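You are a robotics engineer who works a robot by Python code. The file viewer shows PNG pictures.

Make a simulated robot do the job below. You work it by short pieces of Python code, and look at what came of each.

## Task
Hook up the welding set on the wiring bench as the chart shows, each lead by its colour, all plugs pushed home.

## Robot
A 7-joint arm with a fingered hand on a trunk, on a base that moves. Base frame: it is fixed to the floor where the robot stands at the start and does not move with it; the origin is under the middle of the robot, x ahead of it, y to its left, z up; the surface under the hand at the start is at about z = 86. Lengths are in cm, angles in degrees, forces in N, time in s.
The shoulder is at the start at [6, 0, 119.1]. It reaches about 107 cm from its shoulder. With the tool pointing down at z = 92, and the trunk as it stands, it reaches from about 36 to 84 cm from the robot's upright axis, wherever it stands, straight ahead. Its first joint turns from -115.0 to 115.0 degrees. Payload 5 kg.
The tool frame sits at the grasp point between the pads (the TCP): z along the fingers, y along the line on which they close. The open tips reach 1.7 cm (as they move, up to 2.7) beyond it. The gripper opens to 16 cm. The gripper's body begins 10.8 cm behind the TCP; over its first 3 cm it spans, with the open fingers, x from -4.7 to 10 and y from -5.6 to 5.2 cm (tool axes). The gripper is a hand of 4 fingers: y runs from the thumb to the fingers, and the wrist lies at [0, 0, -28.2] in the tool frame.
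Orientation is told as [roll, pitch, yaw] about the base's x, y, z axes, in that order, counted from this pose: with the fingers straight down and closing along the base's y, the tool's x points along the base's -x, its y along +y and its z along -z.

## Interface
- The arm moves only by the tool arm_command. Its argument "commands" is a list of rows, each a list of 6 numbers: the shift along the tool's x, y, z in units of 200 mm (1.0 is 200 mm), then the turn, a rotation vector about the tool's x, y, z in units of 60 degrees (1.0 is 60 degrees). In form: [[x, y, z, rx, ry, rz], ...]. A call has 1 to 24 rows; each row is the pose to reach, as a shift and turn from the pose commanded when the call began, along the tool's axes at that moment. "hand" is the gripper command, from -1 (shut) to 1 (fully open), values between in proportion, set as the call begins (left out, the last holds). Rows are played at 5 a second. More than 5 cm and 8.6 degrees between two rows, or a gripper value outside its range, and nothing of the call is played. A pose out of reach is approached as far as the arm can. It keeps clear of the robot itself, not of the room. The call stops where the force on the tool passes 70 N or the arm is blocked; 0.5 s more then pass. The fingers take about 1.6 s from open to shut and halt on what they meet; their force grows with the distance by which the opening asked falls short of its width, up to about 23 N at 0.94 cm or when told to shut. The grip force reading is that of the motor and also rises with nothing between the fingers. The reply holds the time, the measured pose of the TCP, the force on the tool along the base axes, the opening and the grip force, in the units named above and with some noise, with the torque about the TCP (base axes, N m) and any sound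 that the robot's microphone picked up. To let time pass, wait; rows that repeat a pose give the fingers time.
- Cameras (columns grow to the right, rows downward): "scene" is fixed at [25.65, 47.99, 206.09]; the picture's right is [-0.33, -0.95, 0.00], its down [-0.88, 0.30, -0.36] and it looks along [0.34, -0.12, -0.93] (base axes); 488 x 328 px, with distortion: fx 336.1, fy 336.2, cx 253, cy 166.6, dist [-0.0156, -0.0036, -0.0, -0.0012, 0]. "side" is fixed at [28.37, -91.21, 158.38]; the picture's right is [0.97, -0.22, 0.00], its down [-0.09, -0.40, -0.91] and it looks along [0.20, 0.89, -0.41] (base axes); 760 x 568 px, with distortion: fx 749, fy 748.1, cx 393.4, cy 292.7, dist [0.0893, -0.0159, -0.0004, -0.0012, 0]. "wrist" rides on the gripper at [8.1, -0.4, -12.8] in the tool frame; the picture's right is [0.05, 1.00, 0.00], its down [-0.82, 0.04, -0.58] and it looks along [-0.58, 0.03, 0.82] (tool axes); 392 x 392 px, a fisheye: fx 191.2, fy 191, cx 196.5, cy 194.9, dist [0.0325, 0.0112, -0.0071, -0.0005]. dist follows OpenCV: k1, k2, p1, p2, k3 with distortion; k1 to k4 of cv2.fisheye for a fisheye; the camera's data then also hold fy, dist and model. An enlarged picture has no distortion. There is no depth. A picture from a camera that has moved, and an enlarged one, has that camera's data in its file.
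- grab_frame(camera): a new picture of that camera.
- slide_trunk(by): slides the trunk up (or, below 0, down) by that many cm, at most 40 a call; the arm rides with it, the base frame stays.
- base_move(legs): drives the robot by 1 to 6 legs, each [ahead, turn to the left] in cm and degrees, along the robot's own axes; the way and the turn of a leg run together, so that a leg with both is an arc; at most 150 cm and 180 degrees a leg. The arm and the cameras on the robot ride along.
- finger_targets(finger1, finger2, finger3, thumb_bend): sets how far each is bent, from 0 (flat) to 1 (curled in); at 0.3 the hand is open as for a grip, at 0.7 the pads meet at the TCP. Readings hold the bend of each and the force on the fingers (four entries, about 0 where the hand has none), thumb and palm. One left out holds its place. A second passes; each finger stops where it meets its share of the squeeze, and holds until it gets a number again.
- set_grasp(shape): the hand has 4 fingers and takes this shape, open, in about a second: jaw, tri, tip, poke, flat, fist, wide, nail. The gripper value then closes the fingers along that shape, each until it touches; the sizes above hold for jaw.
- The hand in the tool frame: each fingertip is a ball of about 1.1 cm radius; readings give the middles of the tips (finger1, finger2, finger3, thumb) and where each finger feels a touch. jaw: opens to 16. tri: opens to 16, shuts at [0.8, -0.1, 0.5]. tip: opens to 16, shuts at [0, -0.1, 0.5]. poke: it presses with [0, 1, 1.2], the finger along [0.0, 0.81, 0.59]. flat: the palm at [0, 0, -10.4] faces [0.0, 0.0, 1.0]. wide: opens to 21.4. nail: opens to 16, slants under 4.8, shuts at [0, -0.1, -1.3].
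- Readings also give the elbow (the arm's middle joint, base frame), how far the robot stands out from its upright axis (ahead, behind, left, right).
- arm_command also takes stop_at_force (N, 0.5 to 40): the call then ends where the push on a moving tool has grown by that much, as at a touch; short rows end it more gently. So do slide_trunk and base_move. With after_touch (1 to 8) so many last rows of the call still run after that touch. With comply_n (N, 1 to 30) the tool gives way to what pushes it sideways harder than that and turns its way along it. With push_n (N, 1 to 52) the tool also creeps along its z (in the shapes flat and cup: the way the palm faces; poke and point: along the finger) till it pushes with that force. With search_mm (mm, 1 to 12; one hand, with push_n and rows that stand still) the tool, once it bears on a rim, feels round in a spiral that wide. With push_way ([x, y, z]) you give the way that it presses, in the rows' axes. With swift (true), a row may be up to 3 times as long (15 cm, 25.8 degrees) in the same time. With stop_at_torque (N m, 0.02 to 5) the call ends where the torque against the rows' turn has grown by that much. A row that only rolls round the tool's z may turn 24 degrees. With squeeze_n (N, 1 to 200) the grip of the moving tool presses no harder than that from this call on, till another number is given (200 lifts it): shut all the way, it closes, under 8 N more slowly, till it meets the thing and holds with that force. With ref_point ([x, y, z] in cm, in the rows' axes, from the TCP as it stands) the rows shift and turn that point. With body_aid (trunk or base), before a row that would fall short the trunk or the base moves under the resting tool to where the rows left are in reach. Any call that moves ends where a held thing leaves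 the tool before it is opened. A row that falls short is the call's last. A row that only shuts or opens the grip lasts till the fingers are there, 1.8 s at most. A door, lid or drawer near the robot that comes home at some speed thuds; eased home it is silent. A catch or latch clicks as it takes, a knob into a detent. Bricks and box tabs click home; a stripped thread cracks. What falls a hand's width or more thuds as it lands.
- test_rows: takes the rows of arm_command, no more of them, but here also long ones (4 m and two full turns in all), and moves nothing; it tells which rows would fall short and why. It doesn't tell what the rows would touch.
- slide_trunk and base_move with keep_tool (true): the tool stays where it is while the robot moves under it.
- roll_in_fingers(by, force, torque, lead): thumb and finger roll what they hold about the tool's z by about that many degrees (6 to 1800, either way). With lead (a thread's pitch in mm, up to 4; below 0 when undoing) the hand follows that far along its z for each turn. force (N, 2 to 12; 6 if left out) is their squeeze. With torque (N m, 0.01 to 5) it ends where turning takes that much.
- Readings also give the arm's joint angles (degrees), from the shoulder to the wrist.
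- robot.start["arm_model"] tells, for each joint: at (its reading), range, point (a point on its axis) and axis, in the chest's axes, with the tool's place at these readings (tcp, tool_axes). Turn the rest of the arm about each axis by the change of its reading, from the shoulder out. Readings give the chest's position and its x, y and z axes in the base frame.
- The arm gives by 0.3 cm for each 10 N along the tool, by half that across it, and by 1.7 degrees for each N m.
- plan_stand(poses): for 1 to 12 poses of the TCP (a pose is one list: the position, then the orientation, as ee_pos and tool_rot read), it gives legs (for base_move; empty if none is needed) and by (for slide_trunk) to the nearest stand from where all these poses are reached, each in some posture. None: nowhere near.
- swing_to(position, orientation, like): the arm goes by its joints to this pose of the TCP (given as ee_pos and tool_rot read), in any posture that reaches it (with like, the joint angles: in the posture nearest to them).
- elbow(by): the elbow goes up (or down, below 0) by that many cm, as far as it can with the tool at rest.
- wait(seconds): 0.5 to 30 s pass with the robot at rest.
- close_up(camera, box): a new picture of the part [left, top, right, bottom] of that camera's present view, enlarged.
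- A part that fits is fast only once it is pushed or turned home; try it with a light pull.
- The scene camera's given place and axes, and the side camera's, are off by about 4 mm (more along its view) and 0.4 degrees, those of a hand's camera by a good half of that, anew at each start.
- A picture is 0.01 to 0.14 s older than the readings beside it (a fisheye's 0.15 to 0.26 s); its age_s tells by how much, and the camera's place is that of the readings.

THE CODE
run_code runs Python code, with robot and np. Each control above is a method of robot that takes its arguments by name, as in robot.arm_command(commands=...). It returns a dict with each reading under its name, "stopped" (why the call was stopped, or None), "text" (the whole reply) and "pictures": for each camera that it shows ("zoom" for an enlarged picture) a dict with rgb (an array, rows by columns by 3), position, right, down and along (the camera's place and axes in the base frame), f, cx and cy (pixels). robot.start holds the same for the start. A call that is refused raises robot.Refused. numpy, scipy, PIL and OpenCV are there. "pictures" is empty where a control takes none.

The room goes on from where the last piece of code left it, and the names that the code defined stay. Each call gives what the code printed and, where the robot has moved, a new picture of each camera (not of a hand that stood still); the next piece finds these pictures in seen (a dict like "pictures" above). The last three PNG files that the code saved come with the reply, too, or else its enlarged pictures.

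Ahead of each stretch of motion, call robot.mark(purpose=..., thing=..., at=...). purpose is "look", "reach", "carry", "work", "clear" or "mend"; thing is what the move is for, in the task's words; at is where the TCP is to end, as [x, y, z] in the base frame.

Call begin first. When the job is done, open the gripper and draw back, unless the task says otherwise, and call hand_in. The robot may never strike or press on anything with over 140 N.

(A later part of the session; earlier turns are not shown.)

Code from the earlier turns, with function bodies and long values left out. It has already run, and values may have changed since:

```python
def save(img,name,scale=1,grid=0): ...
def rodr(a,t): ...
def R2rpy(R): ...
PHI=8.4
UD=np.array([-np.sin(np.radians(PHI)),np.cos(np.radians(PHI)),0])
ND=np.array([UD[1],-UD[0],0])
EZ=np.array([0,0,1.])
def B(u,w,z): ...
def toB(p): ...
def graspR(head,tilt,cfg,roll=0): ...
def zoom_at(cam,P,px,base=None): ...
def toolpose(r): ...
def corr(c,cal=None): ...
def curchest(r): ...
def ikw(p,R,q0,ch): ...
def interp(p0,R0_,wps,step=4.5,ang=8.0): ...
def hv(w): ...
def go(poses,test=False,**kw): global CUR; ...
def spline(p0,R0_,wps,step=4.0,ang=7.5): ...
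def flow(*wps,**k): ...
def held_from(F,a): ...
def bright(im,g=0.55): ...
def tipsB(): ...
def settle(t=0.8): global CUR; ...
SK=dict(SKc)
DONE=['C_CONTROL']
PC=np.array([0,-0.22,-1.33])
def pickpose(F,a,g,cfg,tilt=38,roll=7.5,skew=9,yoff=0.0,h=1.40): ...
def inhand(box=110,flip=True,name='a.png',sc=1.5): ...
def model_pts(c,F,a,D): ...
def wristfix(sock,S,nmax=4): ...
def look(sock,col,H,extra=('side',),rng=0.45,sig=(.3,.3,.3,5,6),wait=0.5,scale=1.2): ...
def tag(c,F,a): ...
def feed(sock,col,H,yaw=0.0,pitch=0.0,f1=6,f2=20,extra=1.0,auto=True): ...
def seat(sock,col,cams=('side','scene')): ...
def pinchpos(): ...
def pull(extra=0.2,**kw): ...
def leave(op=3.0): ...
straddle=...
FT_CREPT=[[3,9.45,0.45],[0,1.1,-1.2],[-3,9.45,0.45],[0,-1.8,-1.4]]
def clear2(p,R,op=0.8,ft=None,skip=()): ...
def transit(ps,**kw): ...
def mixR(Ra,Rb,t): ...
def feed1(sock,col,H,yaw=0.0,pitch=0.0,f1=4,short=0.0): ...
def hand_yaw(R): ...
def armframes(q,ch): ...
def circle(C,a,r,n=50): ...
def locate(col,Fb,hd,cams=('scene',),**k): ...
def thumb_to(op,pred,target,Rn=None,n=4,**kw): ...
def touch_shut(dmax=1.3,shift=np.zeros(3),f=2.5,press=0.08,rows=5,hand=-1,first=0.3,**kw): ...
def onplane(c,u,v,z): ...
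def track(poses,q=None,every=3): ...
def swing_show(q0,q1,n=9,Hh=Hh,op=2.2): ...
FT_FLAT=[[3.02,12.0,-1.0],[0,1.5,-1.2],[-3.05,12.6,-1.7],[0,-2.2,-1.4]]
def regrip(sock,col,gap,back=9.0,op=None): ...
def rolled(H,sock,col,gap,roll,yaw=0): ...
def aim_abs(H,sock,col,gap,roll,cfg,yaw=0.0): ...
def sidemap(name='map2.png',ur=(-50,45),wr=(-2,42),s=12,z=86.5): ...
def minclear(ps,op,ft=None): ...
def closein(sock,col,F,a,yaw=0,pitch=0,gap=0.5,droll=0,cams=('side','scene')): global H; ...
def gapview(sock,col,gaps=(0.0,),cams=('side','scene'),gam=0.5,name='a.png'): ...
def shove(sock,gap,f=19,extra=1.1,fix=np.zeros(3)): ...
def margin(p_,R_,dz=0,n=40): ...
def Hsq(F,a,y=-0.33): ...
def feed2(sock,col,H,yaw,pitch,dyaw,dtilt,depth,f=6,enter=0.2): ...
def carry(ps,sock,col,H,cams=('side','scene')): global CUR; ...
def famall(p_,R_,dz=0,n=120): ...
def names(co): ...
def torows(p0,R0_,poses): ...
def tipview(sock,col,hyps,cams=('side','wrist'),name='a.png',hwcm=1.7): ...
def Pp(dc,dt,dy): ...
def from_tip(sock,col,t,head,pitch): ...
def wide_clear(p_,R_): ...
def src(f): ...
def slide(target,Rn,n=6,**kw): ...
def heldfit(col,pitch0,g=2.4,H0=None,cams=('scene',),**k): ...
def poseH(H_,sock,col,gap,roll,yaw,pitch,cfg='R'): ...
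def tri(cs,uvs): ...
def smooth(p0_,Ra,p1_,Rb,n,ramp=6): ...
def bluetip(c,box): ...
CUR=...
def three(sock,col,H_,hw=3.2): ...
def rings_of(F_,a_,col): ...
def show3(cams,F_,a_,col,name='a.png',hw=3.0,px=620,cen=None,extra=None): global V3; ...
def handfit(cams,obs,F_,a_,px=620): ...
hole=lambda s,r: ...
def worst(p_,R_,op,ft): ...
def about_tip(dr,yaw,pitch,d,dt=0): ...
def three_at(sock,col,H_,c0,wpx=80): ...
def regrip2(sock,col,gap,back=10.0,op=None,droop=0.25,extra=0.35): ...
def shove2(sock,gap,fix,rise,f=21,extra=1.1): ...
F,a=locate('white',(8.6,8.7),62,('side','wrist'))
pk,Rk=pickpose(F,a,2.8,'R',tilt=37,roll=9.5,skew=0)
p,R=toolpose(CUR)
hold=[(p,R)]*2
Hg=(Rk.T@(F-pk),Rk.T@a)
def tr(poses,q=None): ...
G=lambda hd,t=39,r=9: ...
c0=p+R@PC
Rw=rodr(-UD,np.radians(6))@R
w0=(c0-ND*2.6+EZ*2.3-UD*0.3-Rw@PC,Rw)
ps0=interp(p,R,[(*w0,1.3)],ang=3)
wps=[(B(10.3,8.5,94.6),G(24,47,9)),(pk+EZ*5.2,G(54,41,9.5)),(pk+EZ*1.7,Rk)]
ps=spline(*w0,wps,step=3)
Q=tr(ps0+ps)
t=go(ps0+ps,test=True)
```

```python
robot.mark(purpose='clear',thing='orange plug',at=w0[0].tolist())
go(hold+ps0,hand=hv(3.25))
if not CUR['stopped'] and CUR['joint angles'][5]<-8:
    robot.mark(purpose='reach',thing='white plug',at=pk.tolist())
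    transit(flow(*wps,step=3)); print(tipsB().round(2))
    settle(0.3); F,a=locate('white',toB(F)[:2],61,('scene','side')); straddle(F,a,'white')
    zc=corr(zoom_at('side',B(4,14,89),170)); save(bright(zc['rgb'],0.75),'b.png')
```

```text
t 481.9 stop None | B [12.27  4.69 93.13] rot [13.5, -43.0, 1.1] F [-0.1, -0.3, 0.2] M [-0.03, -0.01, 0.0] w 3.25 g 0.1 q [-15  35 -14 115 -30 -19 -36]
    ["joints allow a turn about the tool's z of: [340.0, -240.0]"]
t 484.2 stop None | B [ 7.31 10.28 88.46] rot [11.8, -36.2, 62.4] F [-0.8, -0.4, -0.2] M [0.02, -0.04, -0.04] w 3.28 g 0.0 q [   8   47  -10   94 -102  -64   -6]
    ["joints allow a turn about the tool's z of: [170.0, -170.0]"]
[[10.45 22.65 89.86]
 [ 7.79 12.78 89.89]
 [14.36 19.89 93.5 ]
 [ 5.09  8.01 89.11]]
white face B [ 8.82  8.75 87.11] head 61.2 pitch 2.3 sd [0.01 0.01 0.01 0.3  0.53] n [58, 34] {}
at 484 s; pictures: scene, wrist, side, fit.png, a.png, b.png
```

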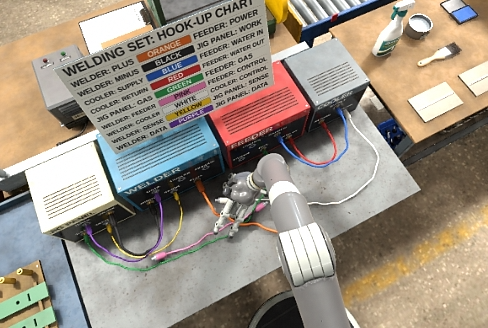

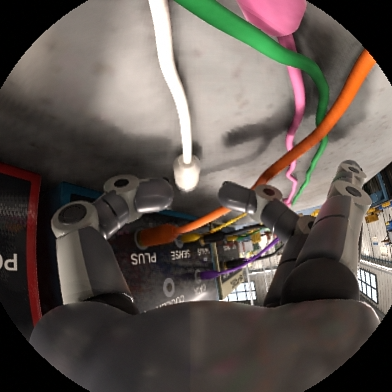

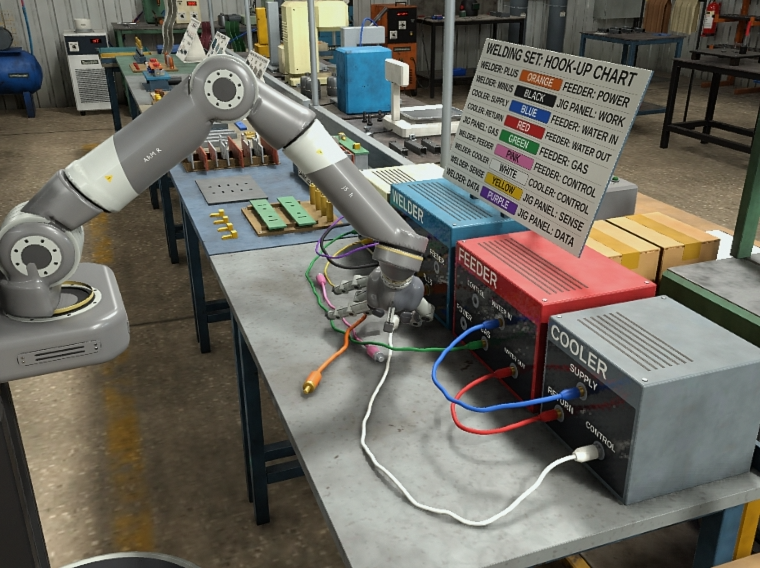

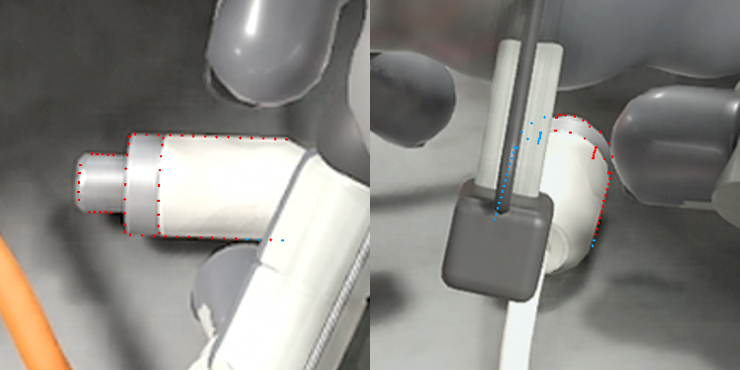

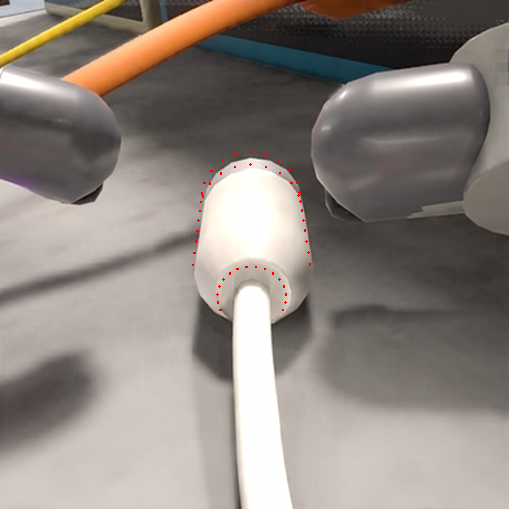

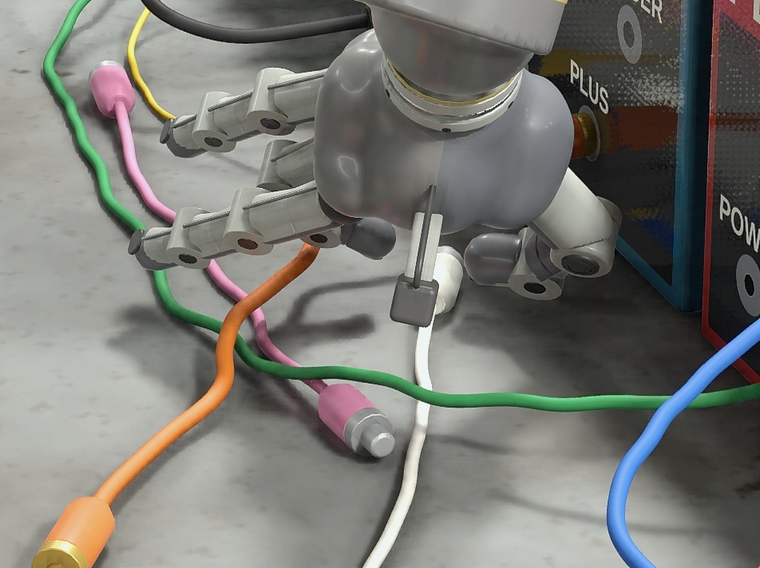

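```python
a[2]=0; a/=np.linalg.norm(a); pk,_=pickpose(F,a,2.8,'R',tilt=37,roll=9.5,skew=0); pp,RR=toolpose(CUR); sh=pk-pp; sh[2]=0; print(toB(pp+sh)-toB(pp))
touch_shut(dmax=2.5,shift=sh,first=0.8)
settle(0.3); F,a=locate('white',toB(F)[:2],61,('scene','side'))
print(held_from(F,a)); inhand()
```

```text
[ 0.04 -0.23  0.  ]
t 486.3 stop stopped in row 8: the force on the tool changed by as much as was asked; the commanded pose now lies on the row's line, as far along as the tool got | B [ 7.49  9.99 86.7 ] rot [12.2, -36.4, 62.3] F [0.8, 0.3, 1.8] M [0.0, -0.01, -0.03] w 3.29 g 0.0 q [   8   49  -10   93 -102  -63   -7]
    ['touch: [-, -, -, [0.8, -3.05, -0.2]]', "joints allow a turn about the tool's z of: [180.0, -170.0]", "stopped in row 8: the force on the tool changed by as much as was asked; the commanded pose now lies on the row's line, as far along as the tool got"]
[88.15 88.14 91.8  87.33] [0.0, 0.0, 0.1, 0.1, 0.4, 0.0]
t 488.6 stop None | B [ 7.38 10.11 86.79] rot [12.9, -36.2, 61.7] F [-2.6, -0.7, 3.2] M [0.07, 0.48, 0.0] w 0.97 g 22.8 q [   8   49  -10   93 -102  -64   -6]
    ['mean force: [-0.92, 0.14, 2.73]', 'touch: [-, [-0.17, 0.88, -0.47], -, [0.01, -1.27, -0.47]]', "joints allow a turn about the tool's z of: [180.0, -170.0]"]
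[[2.97, 11.25, -0.52], [0.05, 1.56, -1.08], [-3.07, 9.56, 0.4], [0.0, -1.97, -1.4]] [0.1, 20.3, 0.0, 0.0, 20.4, 0.1] [0.13, 0.72, 0.26, 0.57]
[[ 7.45 11.66 87.89]
 [ 5.61  8.65 87.54]]
white face B [ 8.95  8.98 86.96] head 59.4 pitch -0.0 sd [0.01 0.01 0.03 0.33 0.46] n [48, 8] {}
(array([-1.66, -0.2 ,  0.92]), array([-0.8 , -0.03,  0.59]))
at 489 s; pictures: scene, wrist, side, fit.png, a.png
```

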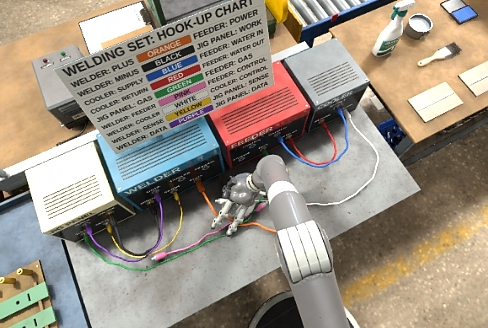

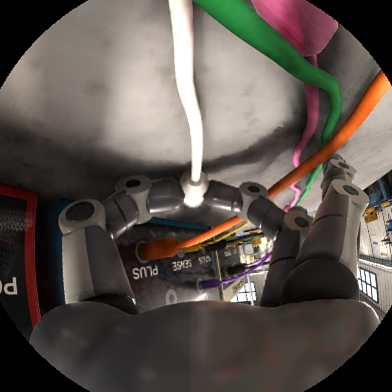

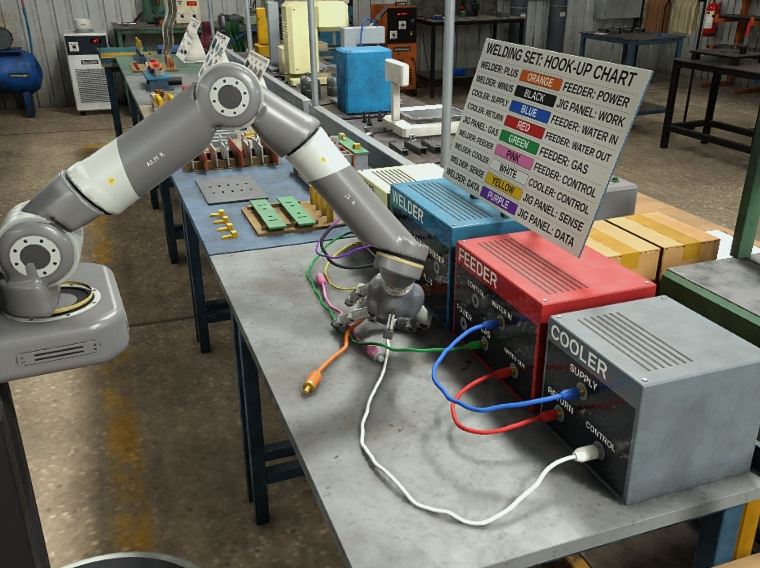

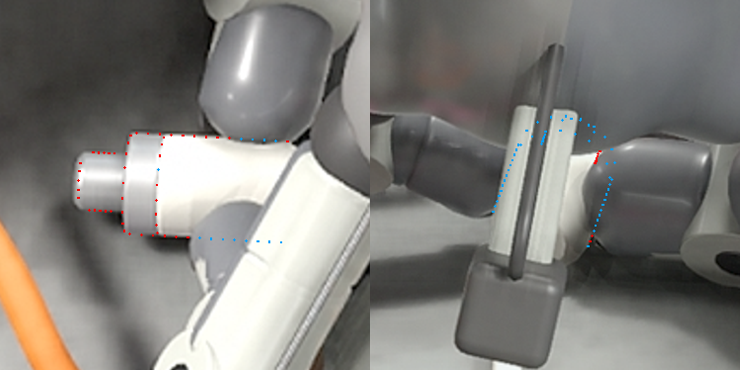

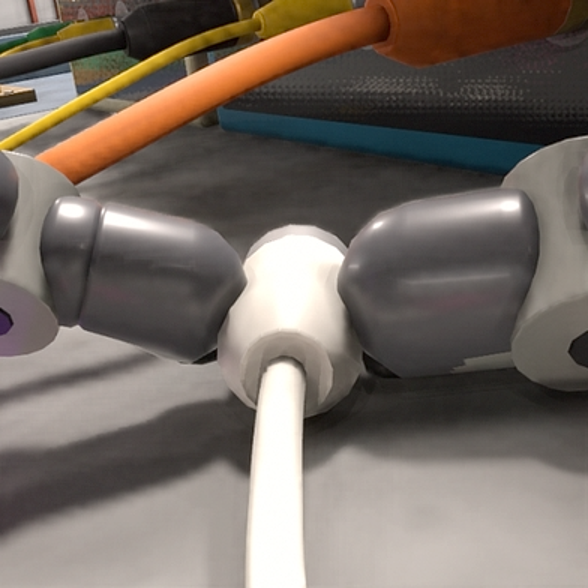

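```python
H=Hsq(F,a,y=-0.27); H=(np.array([-1.72,-0.27,0.84]),H[1]); pp,RR=toolpose(CUR)
pi_,Ri_=aim_abs(H,'W_COOLER','white',2.0,46,'R',1.0)
wps=[(pp+EZ*3.5,G(60,37,11)),(B(10,11.5,95.5),G(45,37,22)),(B(15.5,10,98),G(16,37,38)),(pi_,Ri_)]
ps=flow(*wps,step=2.8,ang=7); print(len(ps)); print(tr(ps+[(pi_+ND*3,Ri_)])[::3].round().astype(int)); t=go(ps+[(pi_+ND*3.6,Ri_)],test=True); print(t[:100]); mc=minclear(ps[1:],1.2,FT_CREPT); print(mc,clear2(pi_+ND*3.0,Ri_,1.2,FT_FLAT))
if t.startswith('every') and mc['cord'][0]>0.3 and mc['panel']>0.3: F,a=carry(ps,'W_COOLER','white',H)
```

```text
12
[[   8   49  -10   93 -102  -64   -6]
 [   7   41  -10   98 -101  -67    9]
 [   6   36   -8  105  -93  -62   20]
 [   5   33   -5  111  -81  -54   24]
 [   4   36   -1  109  -65  -46   24]]
every row is in reach
fingertips at the last pose, as now bent (base frame): [[63.7, 67.7, 105.1], [
{'table': 4.67, 'panel': 1.19, 'plug': (2.8, 'W_PLUS'), 'cord': (3.2, 'W_PLUS')} {'table': 8.46, 'panel': 1.19, 'plug': (2.4, 'W_PLUS'), 'cord': (3.5, 'W_PLUS')}
t 491.5 stop None | B [17.22  4.48 98.01] rot [52.7, -24.9, -19.0] F [0.0, -1.3, -0.9] M [0.02, -0.01, 0.05] w 0.87 g 11.4 q [  5  36   0 109 -64 -46  22]
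    ['touch: [-, [-0.26, 0.8, -0.24], -, [0.05, -1.23, -0.43]]', "joints allow a turn about the tool's z of: [360.0, -280.0]"]
[[2.96, 9.45, 0.5], [0.05, 1.58, -1.08], [-2.97, 9.42, 0.45], [-0.05, -1.99, -1.28]] [0.0, 20.2, 0.0, 0.0, 19.5, 0.0]
[[2.99, 12.06, -1.11], [0.05, 1.58, -1.08], [-2.99, 12.14, -1.24], [-0.05, -1.99, -1.28]] [0.1, 10.1, 0.1, 0.0, 9.8, 0.0]
rings [('W_COOLER', 22), ('W_FEEDER', 21), ('F_POWER', 38)] fix [ 0.04  0.05  0.02 -0.01  0.13 -0.13] rms 0.007
white face B [17.03  2.58 97.94] head -2.1 pitch 1.4 sd [0.01 0.01 0.01 0.24 0.19] n [33, 37, 4] {}
tip - socket (u,w,z) [-0.05  2.02 -0.04]
at 493 s; pictures: scene, wrist, side, fit.png
```

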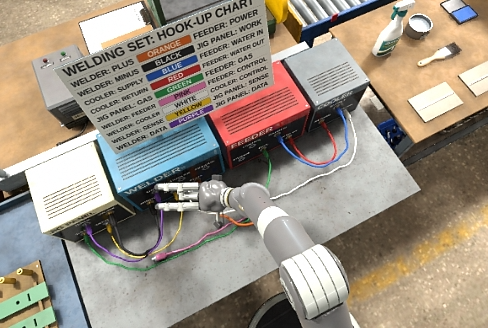

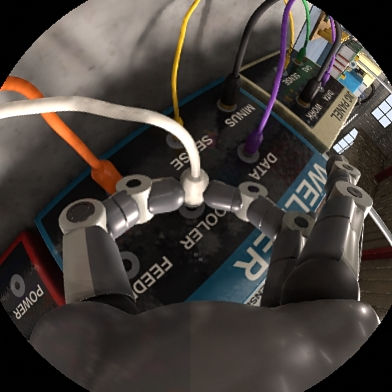

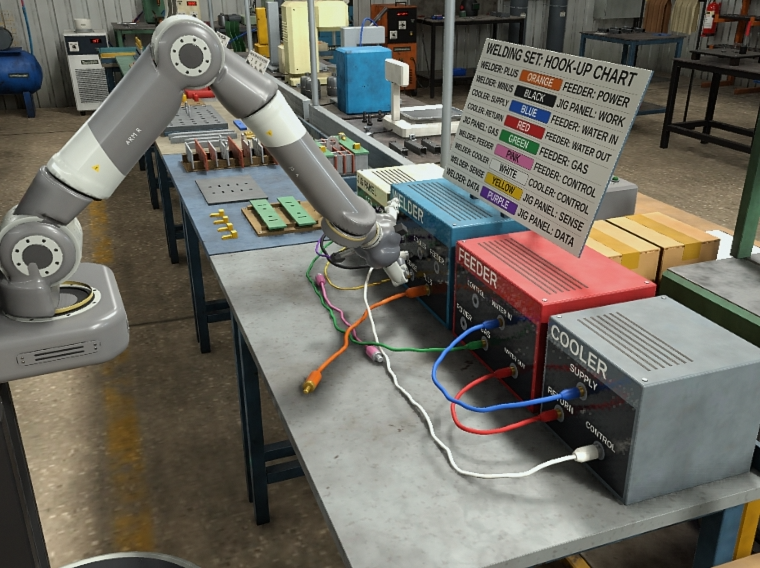

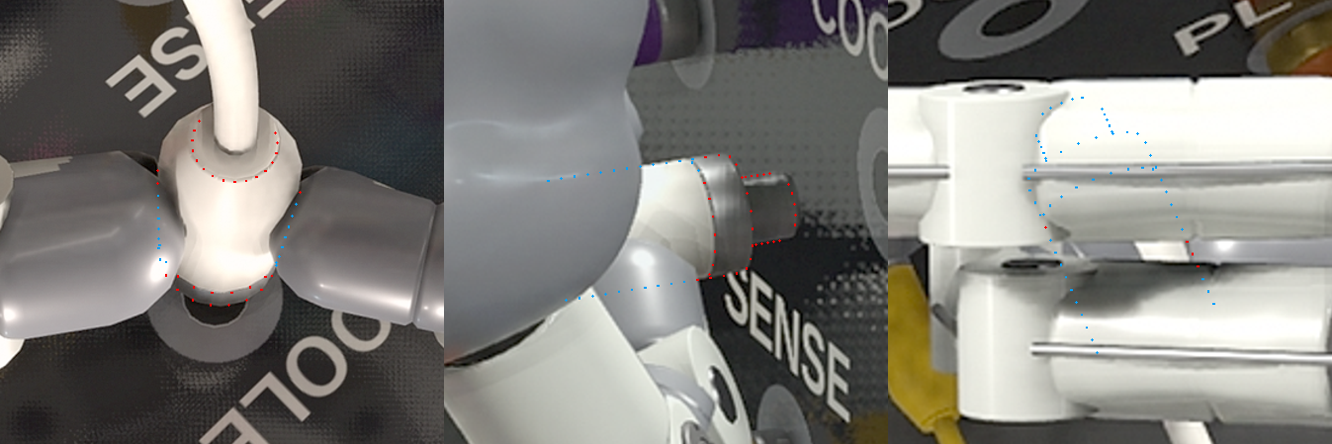

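```python
F,a=closein('W_COOLER','white',F,a,yaw=-0.5,pitch=0.5,gap=0.45)
print(held_from(F,a))
```

```text
H (array([-1.65, -0.21,  0.81]), array([-0.83, -0.03,  0.56])) at the catch {'table': 8.36, 'panel': 0.69, 'plug': (2.3, 'W_PLUS'), 'cord': (3.3, 'W_PLUS')} 1.5
t 493.5 stop None | B [17.28  2.86 98.06] rot [51.9, -24.5, -17.5] F [0.0, -0.4, 0.2] M [0.02, -0.03, 0.04] w 13.26 g 10.3 q [  5  38   0 106 -68 -46  27]
    ['touch: [-, [0.0, 0.74, -0.39], -, [0.26, -1.19, -0.45]]', "joints allow a turn about the tool's z of: [150.0, -290.0]"]
rings [('W_COOLER', 25), ('F_POWER', 62)] fix [ 0.19  0.01 -0.14 -0.02  0.08 -0.1 ] rms 0.01
white face B [17.13  1.   97.97] head -1.8 pitch 0.6 sd [0.01 0.01 0.01 0.25 0.19] n [34, 31, 5] {}
tip - socket (u,w,z) [ 0.06  0.45 -0.03]
(array([-1.63, -0.11,  0.83]), array([-0.83, -0.04,  0.55]))
at 493 s; pictures: scene, wrist, side, fit.png
```

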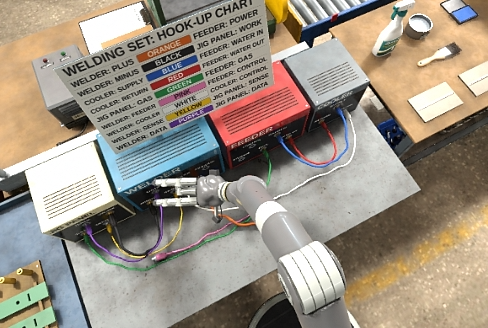

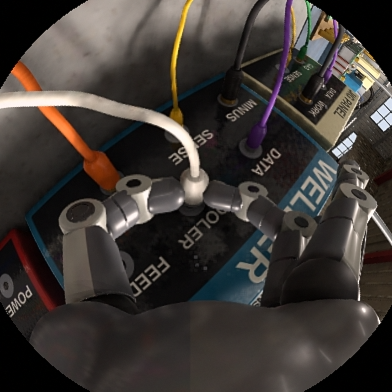

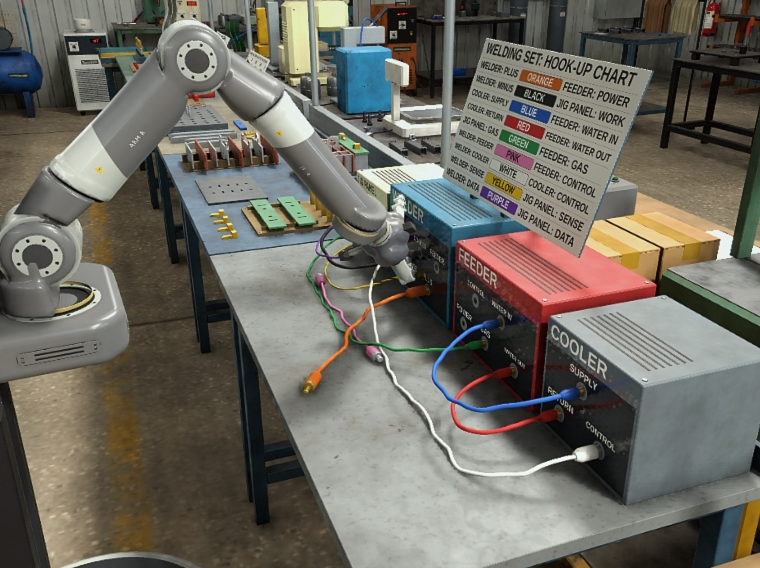

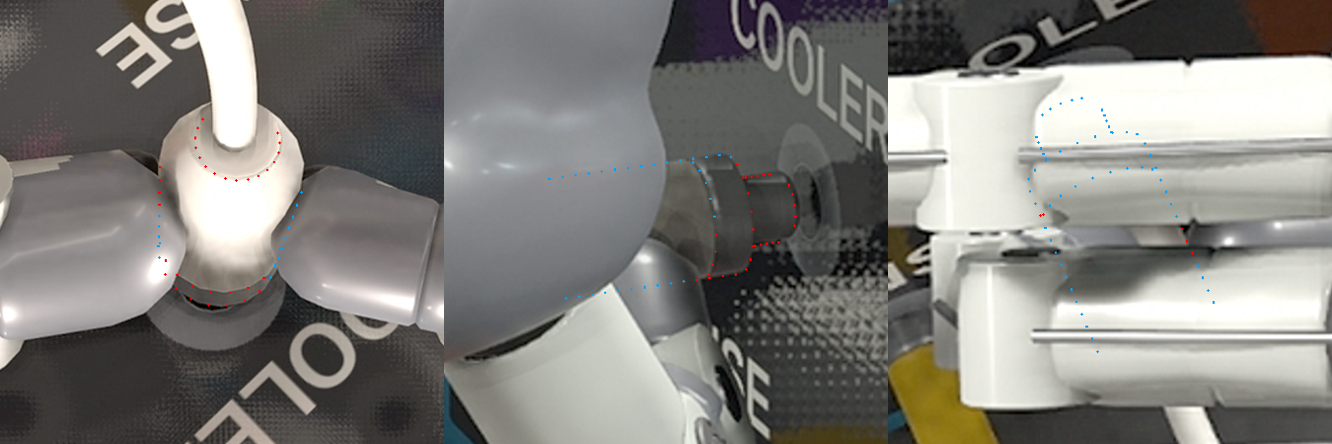

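```python
H=held_from(F,a); robot.mark(purpose='work',thing='white plug into W_COOLER',at=(toolpose(CUR)[0]+ND*1.2).tolist())
heard,left=feed('W_COOLER','white',H,yaw=-1.0,pitch=0.3,f1=7,auto=False)
settle(0.3); F0=SK['W_COOLER']-ND*0.5; cen=SK['W_COOLER']-ND*1.8
cams3=three_at('W_COOLER','white',held_from(F0,ND),cen,90); show3(cams3,F0,ND,'white',cen=cen,hw=3.4,extra=hole('W_COOLER',0.65))
```

```text
t 495.7 stop stopped in row 9: the force on the tool changed by as much as was asked; the commanded pose now lies on the row's line, as far along as the tool got | B [17.15  1.95 98.  ] rot [52.1, -24.3, -16.8] F [-0.4, -0.7, -0.5] M [-0.05, -0.05, 0.07] w 13.3 g 10.1 q [  6  39   0 103 -71 -46  30]
    ['touch: [-, [0.16, 0.79, -0.32], [-3.78, 12.25, -0.84], [0.22, -1.25, -0.16]]', "joints allow a turn about the tool's z of: [140.0, -290.0]", "stopped in row 9: the force on the tool changed by as much as was asked; the commanded pose now lies on the row's line, as far along as the tool got"]
left to home 0.57 [0.0, 9.6, 0.4, 0.0, 10.3, 0.0]
rings [('W_COOLER', 19), ('F_POWER', 56)] fix [ 0.04 -0.03  0.    0.05  0.11 -0.18] rms 0.009
at 496 s; pictures: scene, wrist, side, a.png
```

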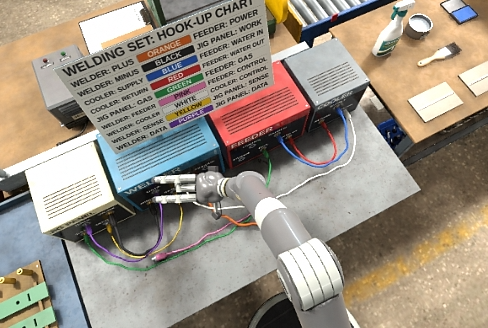

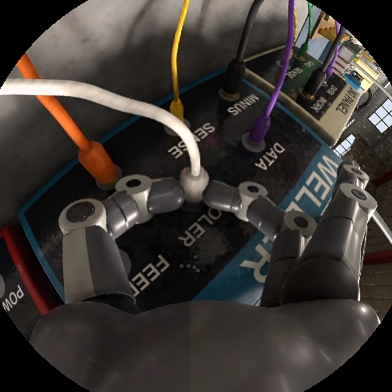

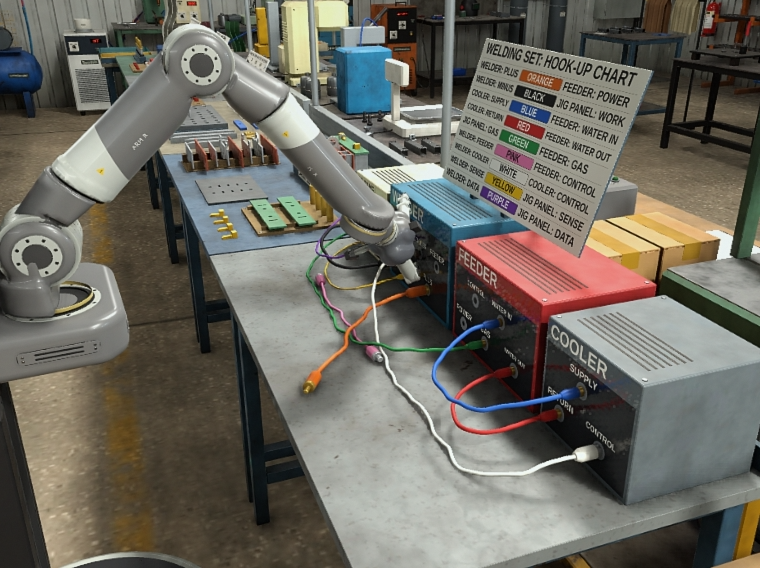

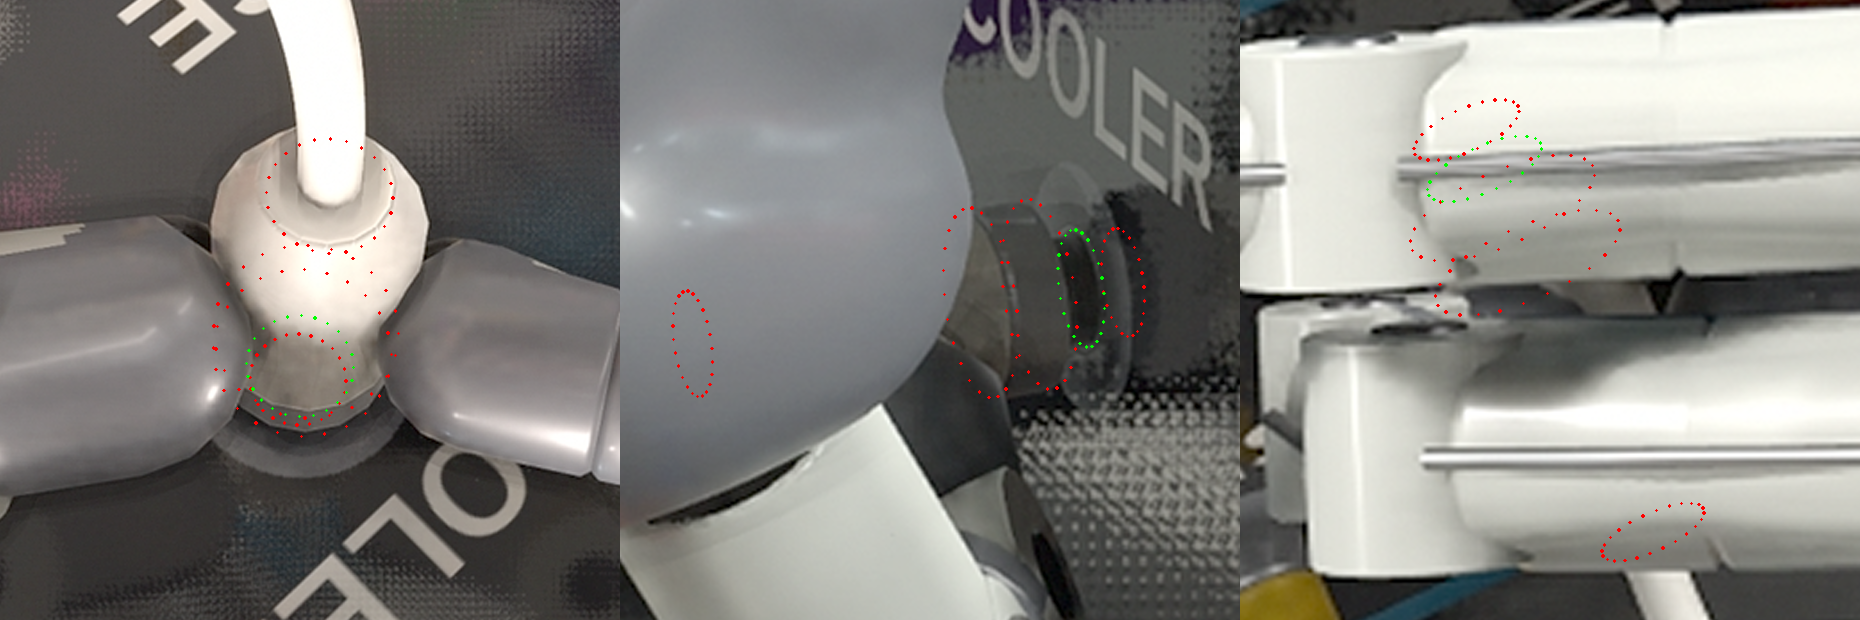

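```python
robot.mark(purpose='work',thing='white plug home in W_COOLER',at=(toolpose(CUR)[0]).tolist())
regrip2('W_COOLER','white',0.5,back=10,op=3.2,droop=0.15,extra=0.33)
F0=SK['W_COOLER']-ND*0.5; cen=SK['W_COOLER']-ND*2.4
cams3=three_at('W_COOLER','white',held_from(F0,ND),cen,90); show3(cams3,F0,ND,'white',cen=cen,hw=3.4,extra=hole('W_COOLER',0.65))
```

```text
way {'table': 7.21, 'panel': 1.53, 'plug': (1.2, 'W_PLUS'), 'cord': (2.2, 'W_PLUS')} home {'table': 8.22, 'panel': 0.69, 'plug': (2.2, 'W_PLUS'), 'cord': (3.1, 'W_PLUS')} 10.0
t 498.3 stop None | B [18.01  3.07 97.52] rot [54.4, -29.3, -12.3] F [0.4, 0.5, 0.4] M [0.01, -0.01, 0.0] w 3.21 g 0.0 q [  7  41   1 104 -66 -52  20]
    ["joints allow a turn about the tool's z of: [160.0, -280.0]"]
pinch - axis [-0.05  4.11 -0.07] wanted w 4.18
rings [('W_COOLER', 29)] fix [ 0.06  0.01  0.01 -0.01  0.06 -0.  ] rms 0.006
at 498 s; pictures: scene, wrist, side, a.png
```

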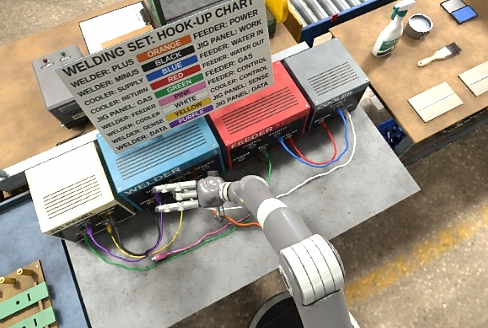

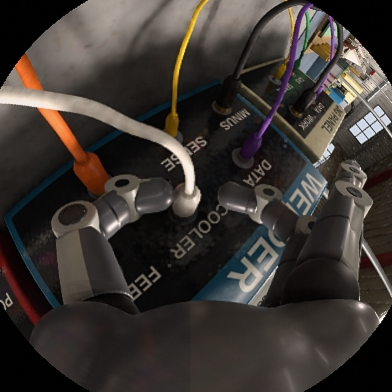

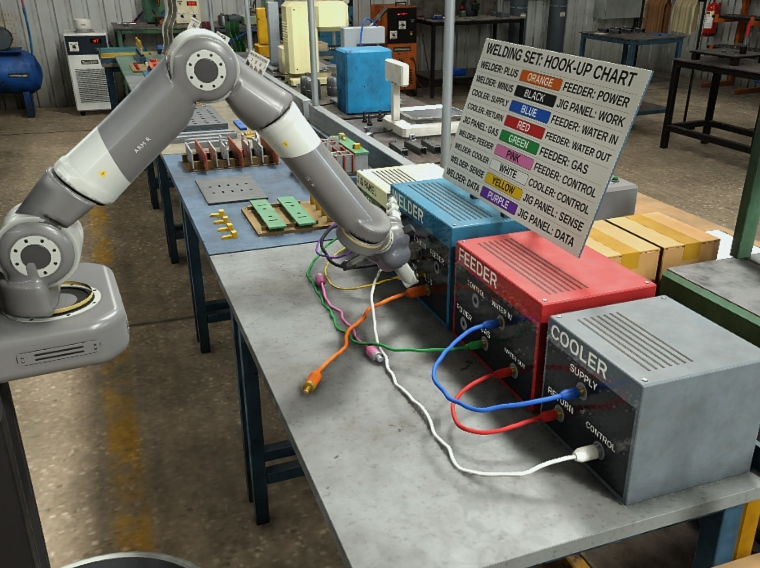

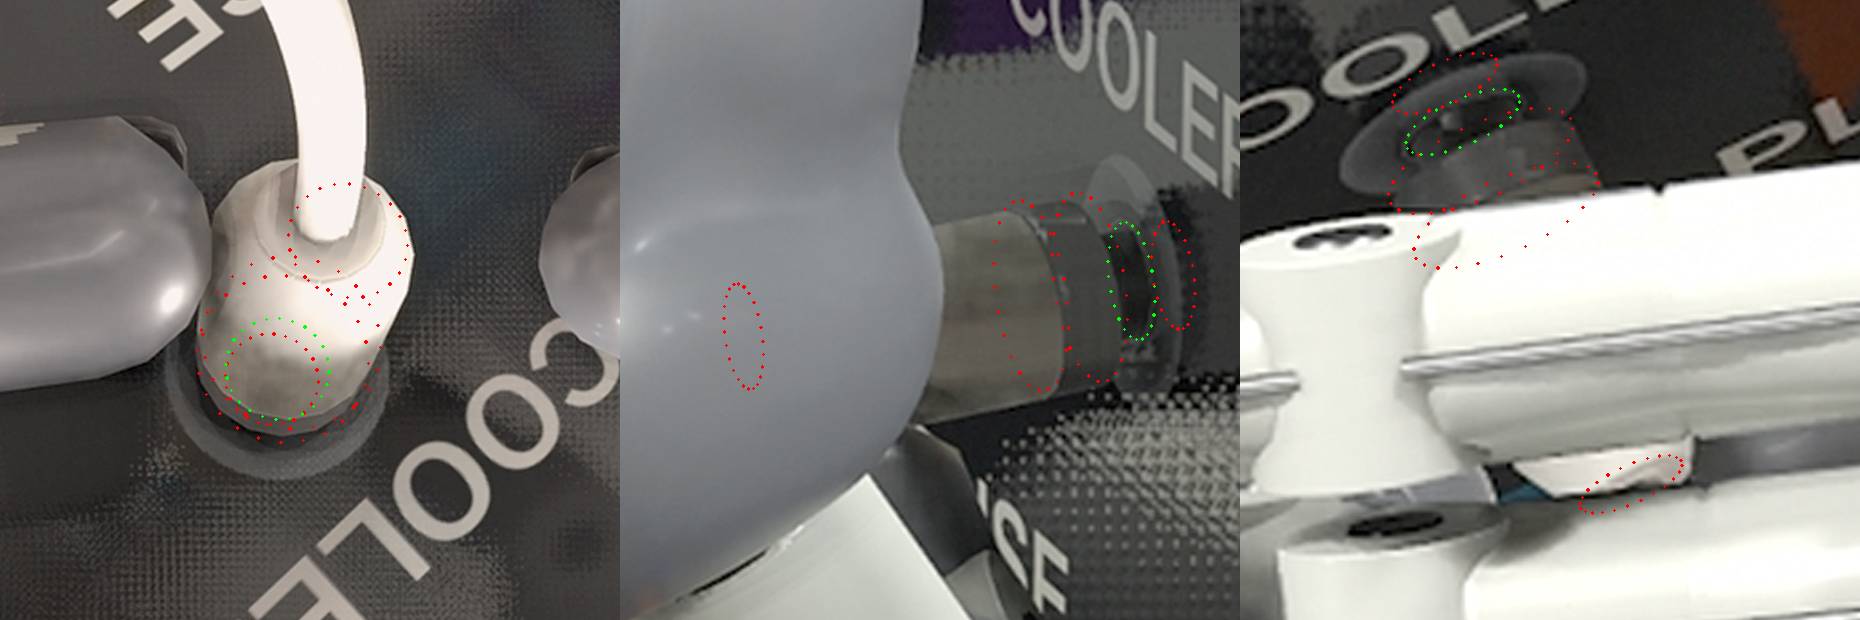

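```python
sn=shove2('W_COOLER',0.5,-EZ*0.18,EZ*0.2-UD*0.03,f=23,extra=1.25); print(sn)
if sn:
    robot.mark(purpose='work',thing='white plug (light pull to check)',at=(toolpose(CUR)[0]-ND*0.5).tolist()); pull(0.3)
settle(0.2); F0=SK['W_COOLER']; cen=SK['W_COOLER']-ND*1.8
cams3=three_at('W_COOLER','white',held_from(F0,ND),cen,90); show3(cams3,F0,ND,'white',cen=cen,hw=3.4)
```

```text
t 503.2 stop stopped in row 15: the force on the tool changed by as much as was asked; the commanded pose now lies on the row's line, as far along as the tool got | B [18.25  2.39 97.51] rot [54.5, -29.0, -12.6] F [-5.8, -3.7, 0.9] M [0.01, 0.02, -0.12] w 0.99 g 22.9 q [  7  41   1 103 -67 -51  21]
    ['touch: [-, [-0.22, 0.44, -1.07], -, [-0.31, -1.46, -1.18]]', "joints allow a turn about the tool's z of: [150.0, -280.0]", 'heard: snap', "stopped in row 15: the force on the tool changed by as much as was asked; the commanded pose now lies on the row's line, as far along as the tool got"]
went [ 0.07 -0.6  -0.03] [0.1, 22.7, 0.0, 0.0, 23.4, 0.0] [[2.96, 9.5, 0.39], [-0.03, 1.11, -1.18], [-3.12, 10.48, -0.02], [0.1, -2.38, -1.5]]
True
t 504.3 stop None | B [18.16  2.57 97.5 ] rot [54.4, -29.3, -12.4] F [4.7, -0.7, 0.6] M [0.03, 0.05, 0.05] w 0.85 g 22.3 q [  7  41   1 104 -66 -51  20]
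    ['mean force: [4.15, -0.23, 0.12]', 'touch: [-, [-0.15, 0.43, -1.11], -, [-0.29, -1.49, -1.17]]', "joints allow a turn about the tool's z of: [160.0, -280.0]"]
pull: went [-0.09  0.17 -0.01] [0.0, 17.8, 0.0, 0.0, 19.8, 0.0] [0.27, 0.74, 0.17, 0.54]
rings [('W_COOLER', 22)] fix [ 0.06 -0.06  0.01  0.06  0.06 -0.  ] rms 0.005
at 504 s; pictures: scene, wrist, side, a.png
```

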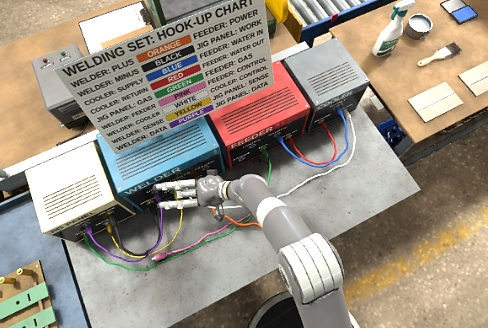

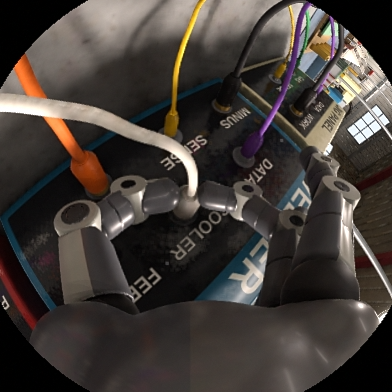

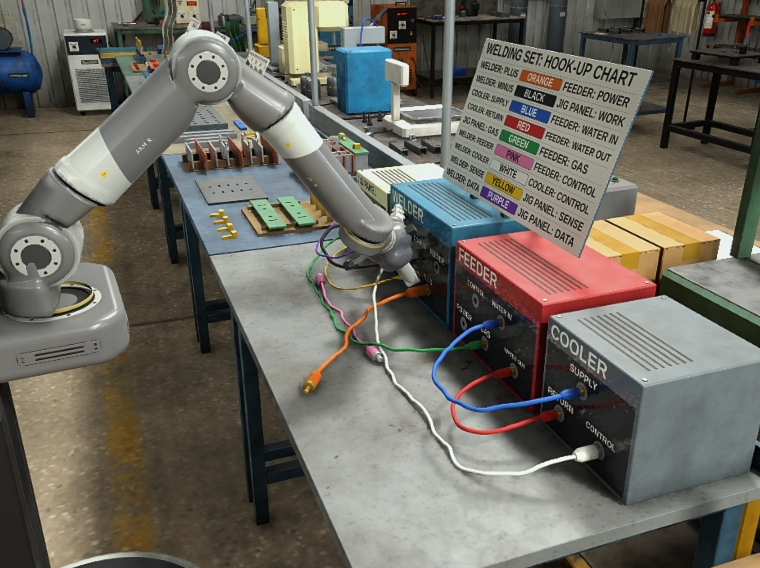

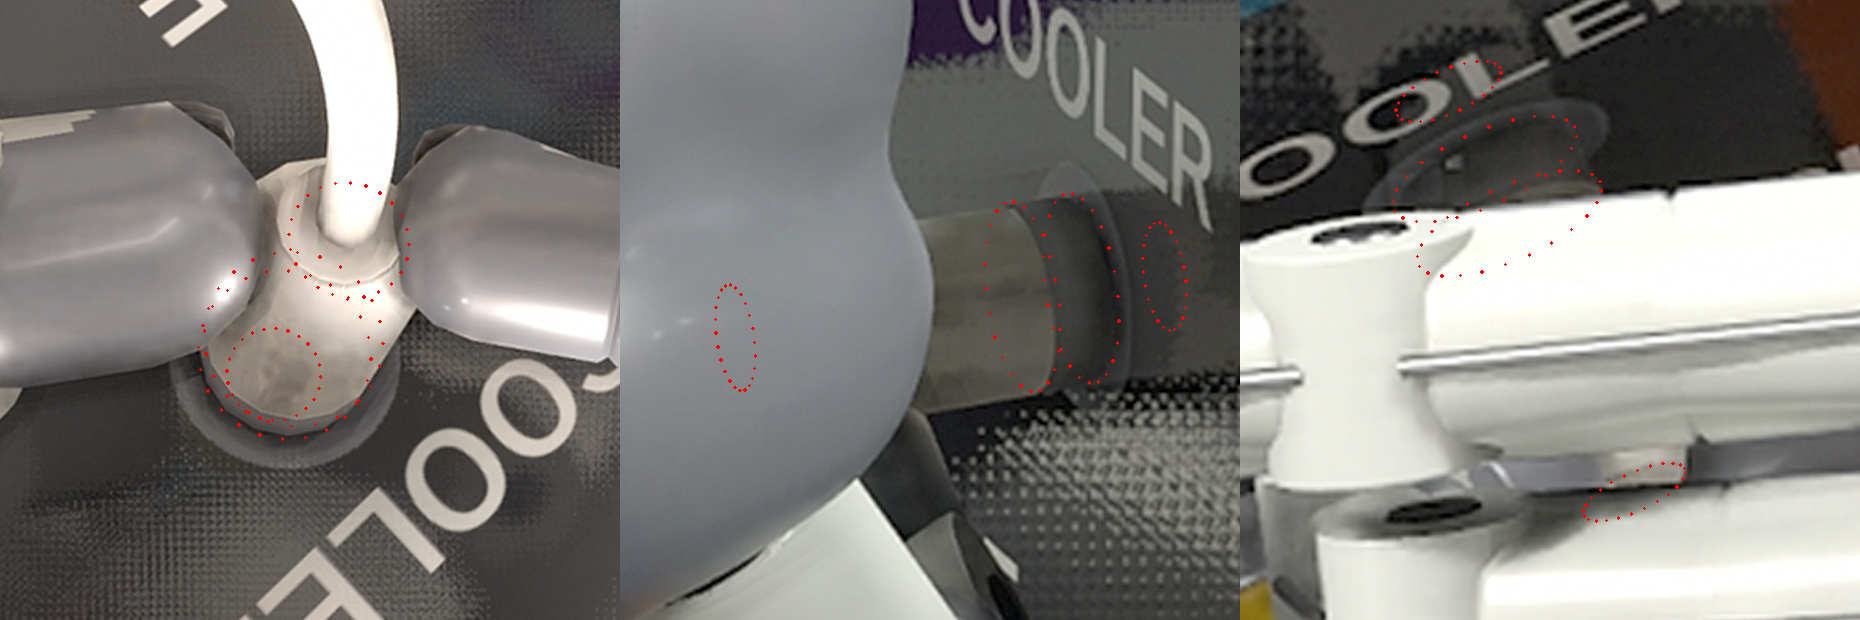

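```python
DONE.append('W_COOLER')
sidemap('map2.png',ur=(-40,30),s=15)
zs=corr(zoom_at('side',B(-2,18,87),190)); save(bright(zs['rgb'],0.8),'b.png',1.4)
F,a=locate('orange',(-10.6,33.3),-124,('side',))
```

```text
orange face B [-11.62  33.62  87.09] head -124.8 pitch -0.4 sd [0.01 0.05 0.03 0.45 0.72] n [61] {}
at 504 s; pictures: map2.png, b.png, fit.png
```

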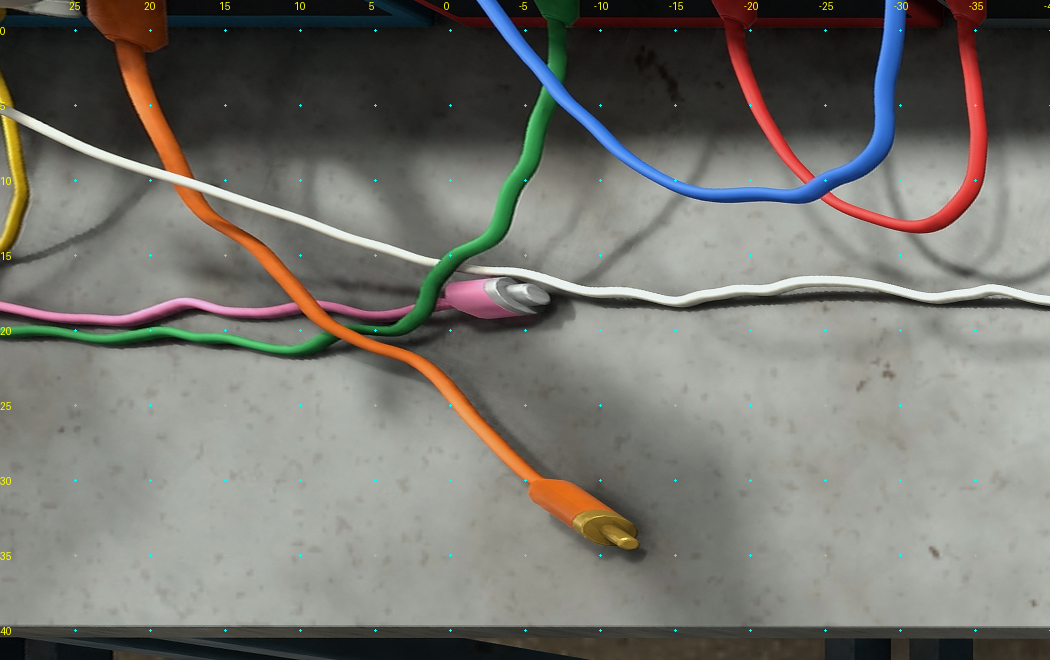

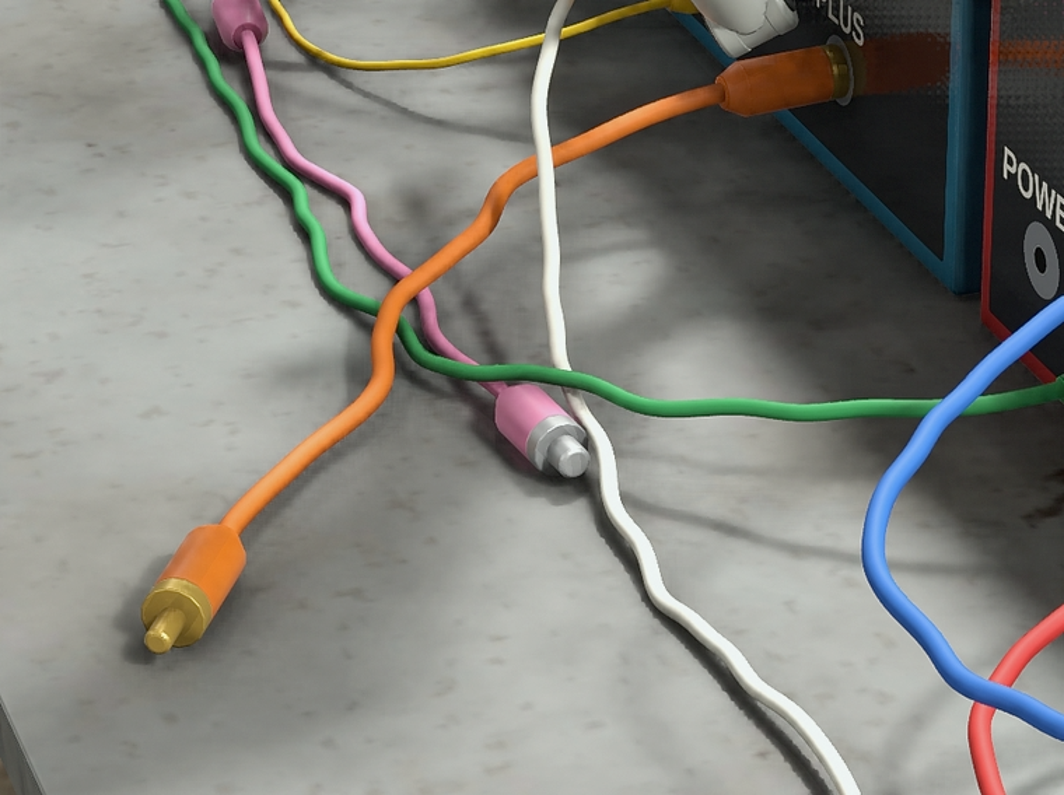

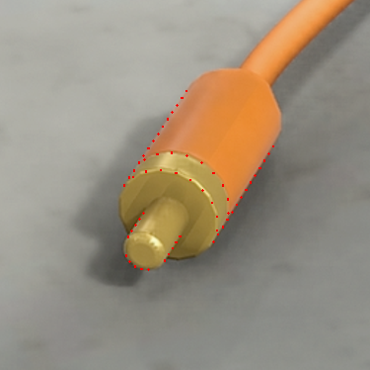

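```python
pk,Rk=pickpose(F,a,3.35,'R',tilt=39,roll=8.5,skew=0); print(toB(pk),R2rpy(Rk),clear2(pk,Rk,3.3))
p,R=toolpose(CUR); hold=[(p,R)]*2; w0=(p-ND*1.8+EZ*2.1-UD*1.6,R)
wps=[(B(11,12,102),G(-18,37,32)),(B(0,24,100),G(-75,38,14)),(pk+EZ*6+UD*1.5+ND*1,G(-120,39,8.5)),(pk+EZ*1.7,Rk)]
ps=spline(*w0,wps,step=4); print(len(ps)); Q=tr([w0]+ps); print(Q[::2].round().astype(int),Q[-1].round()); t=go([w0]+ps,test=True); print(t[:250]); print(minclear(ps,3.3))
Hg=(Rk.T@(F-pk),Rk.T@a); pi_,Ri_=aim_abs(Hg,'F_POWER','orange',2,9,'R',1.5)
ps2=spline(pk,Rk,[(pk+EZ*4,Rk),(B(-11,22,95),G(-65)),(B(-6,12,94),G(-10)),(pi_,Ri_),(pi_+ND*3.5,Ri_)]); print(tr(ps2,Q[-1])[::3].round().astype(int))
for roll in (0,4,9): print(roll,clear2(*aim_abs(Hg,'F_POWER','orange',-1.5,roll,'R',1.5),1.4,FT_FLAT))
```

```text
[-9.77 31.89 86.72] [  10.89  -38.49 -123.24] {'table': -0.05, 'panel': 18.38, 'plug': (9, ''), 'cord': (9, '')}
20
[[  7  41   1 104 -66 -51  20]
 [  6  31  -1 114 -64 -45  18]
 [  0  21  -4 124 -55 -29   9]
 [-14  15 -13 130 -31 -15 -10]
 [-51  16 -47 133   3  -6 -32]
 [-74  28 -71 133  14   5 -32]
 [-80  41 -78 131  16  19 -26]
 [-79  51 -80 127  15  34 -22]
 [-74  57 -79 124  14  46 -17]
 [-67  62 -77 120  13  56 -13]
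 [-59  68 -73 116  14  64  -8]] [-55.  71. -70. 115.  18.  63.  -6.]
every row is in reach
fingertips at the last pose, as now bent (base frame): [[50.5, 25.5, 87.7], [42.1, 28.3, 89.6], [48.9, 21.4, 91.9], [39.0, 29.9, 89.2]]
{'table': 1.65, 'panel': 5.93, 'plug': (3.8, 'W_COOLER'), 'cord': (2.8, 'W_COOLER')}
[[-55  71 -70 115  18  63  -6]
 [-61  64 -74 121  17  52 -13]
 [-62  56 -73 127  19  32 -24]
 [-55  43 -66 130  19  10 -36]
 [-38  30 -49 132  11  -7 -46]
 [ -9  24 -22 131 -11 -15 -48]
 [ 21  31   6 119 -47 -15 -39]]
0 {'table': 2.3, 'panel': 0.45, 'plug': (2.5, 'F_GAS'), 'cord': (2.6, 'F_GAS')}
4 {'table': 3.16, 'panel': 0.45, 'plug': (2.2, 'F_GAS'), 'cord': (2.2, 'F_GAS')}
9 {'table': 3.95, 'panel': 0.44, 'plug': (1.8, 'F_GAS'), 'cord': (1.7, 'F_GAS')}
at 504 s; pictures: scene, wrist, side
```

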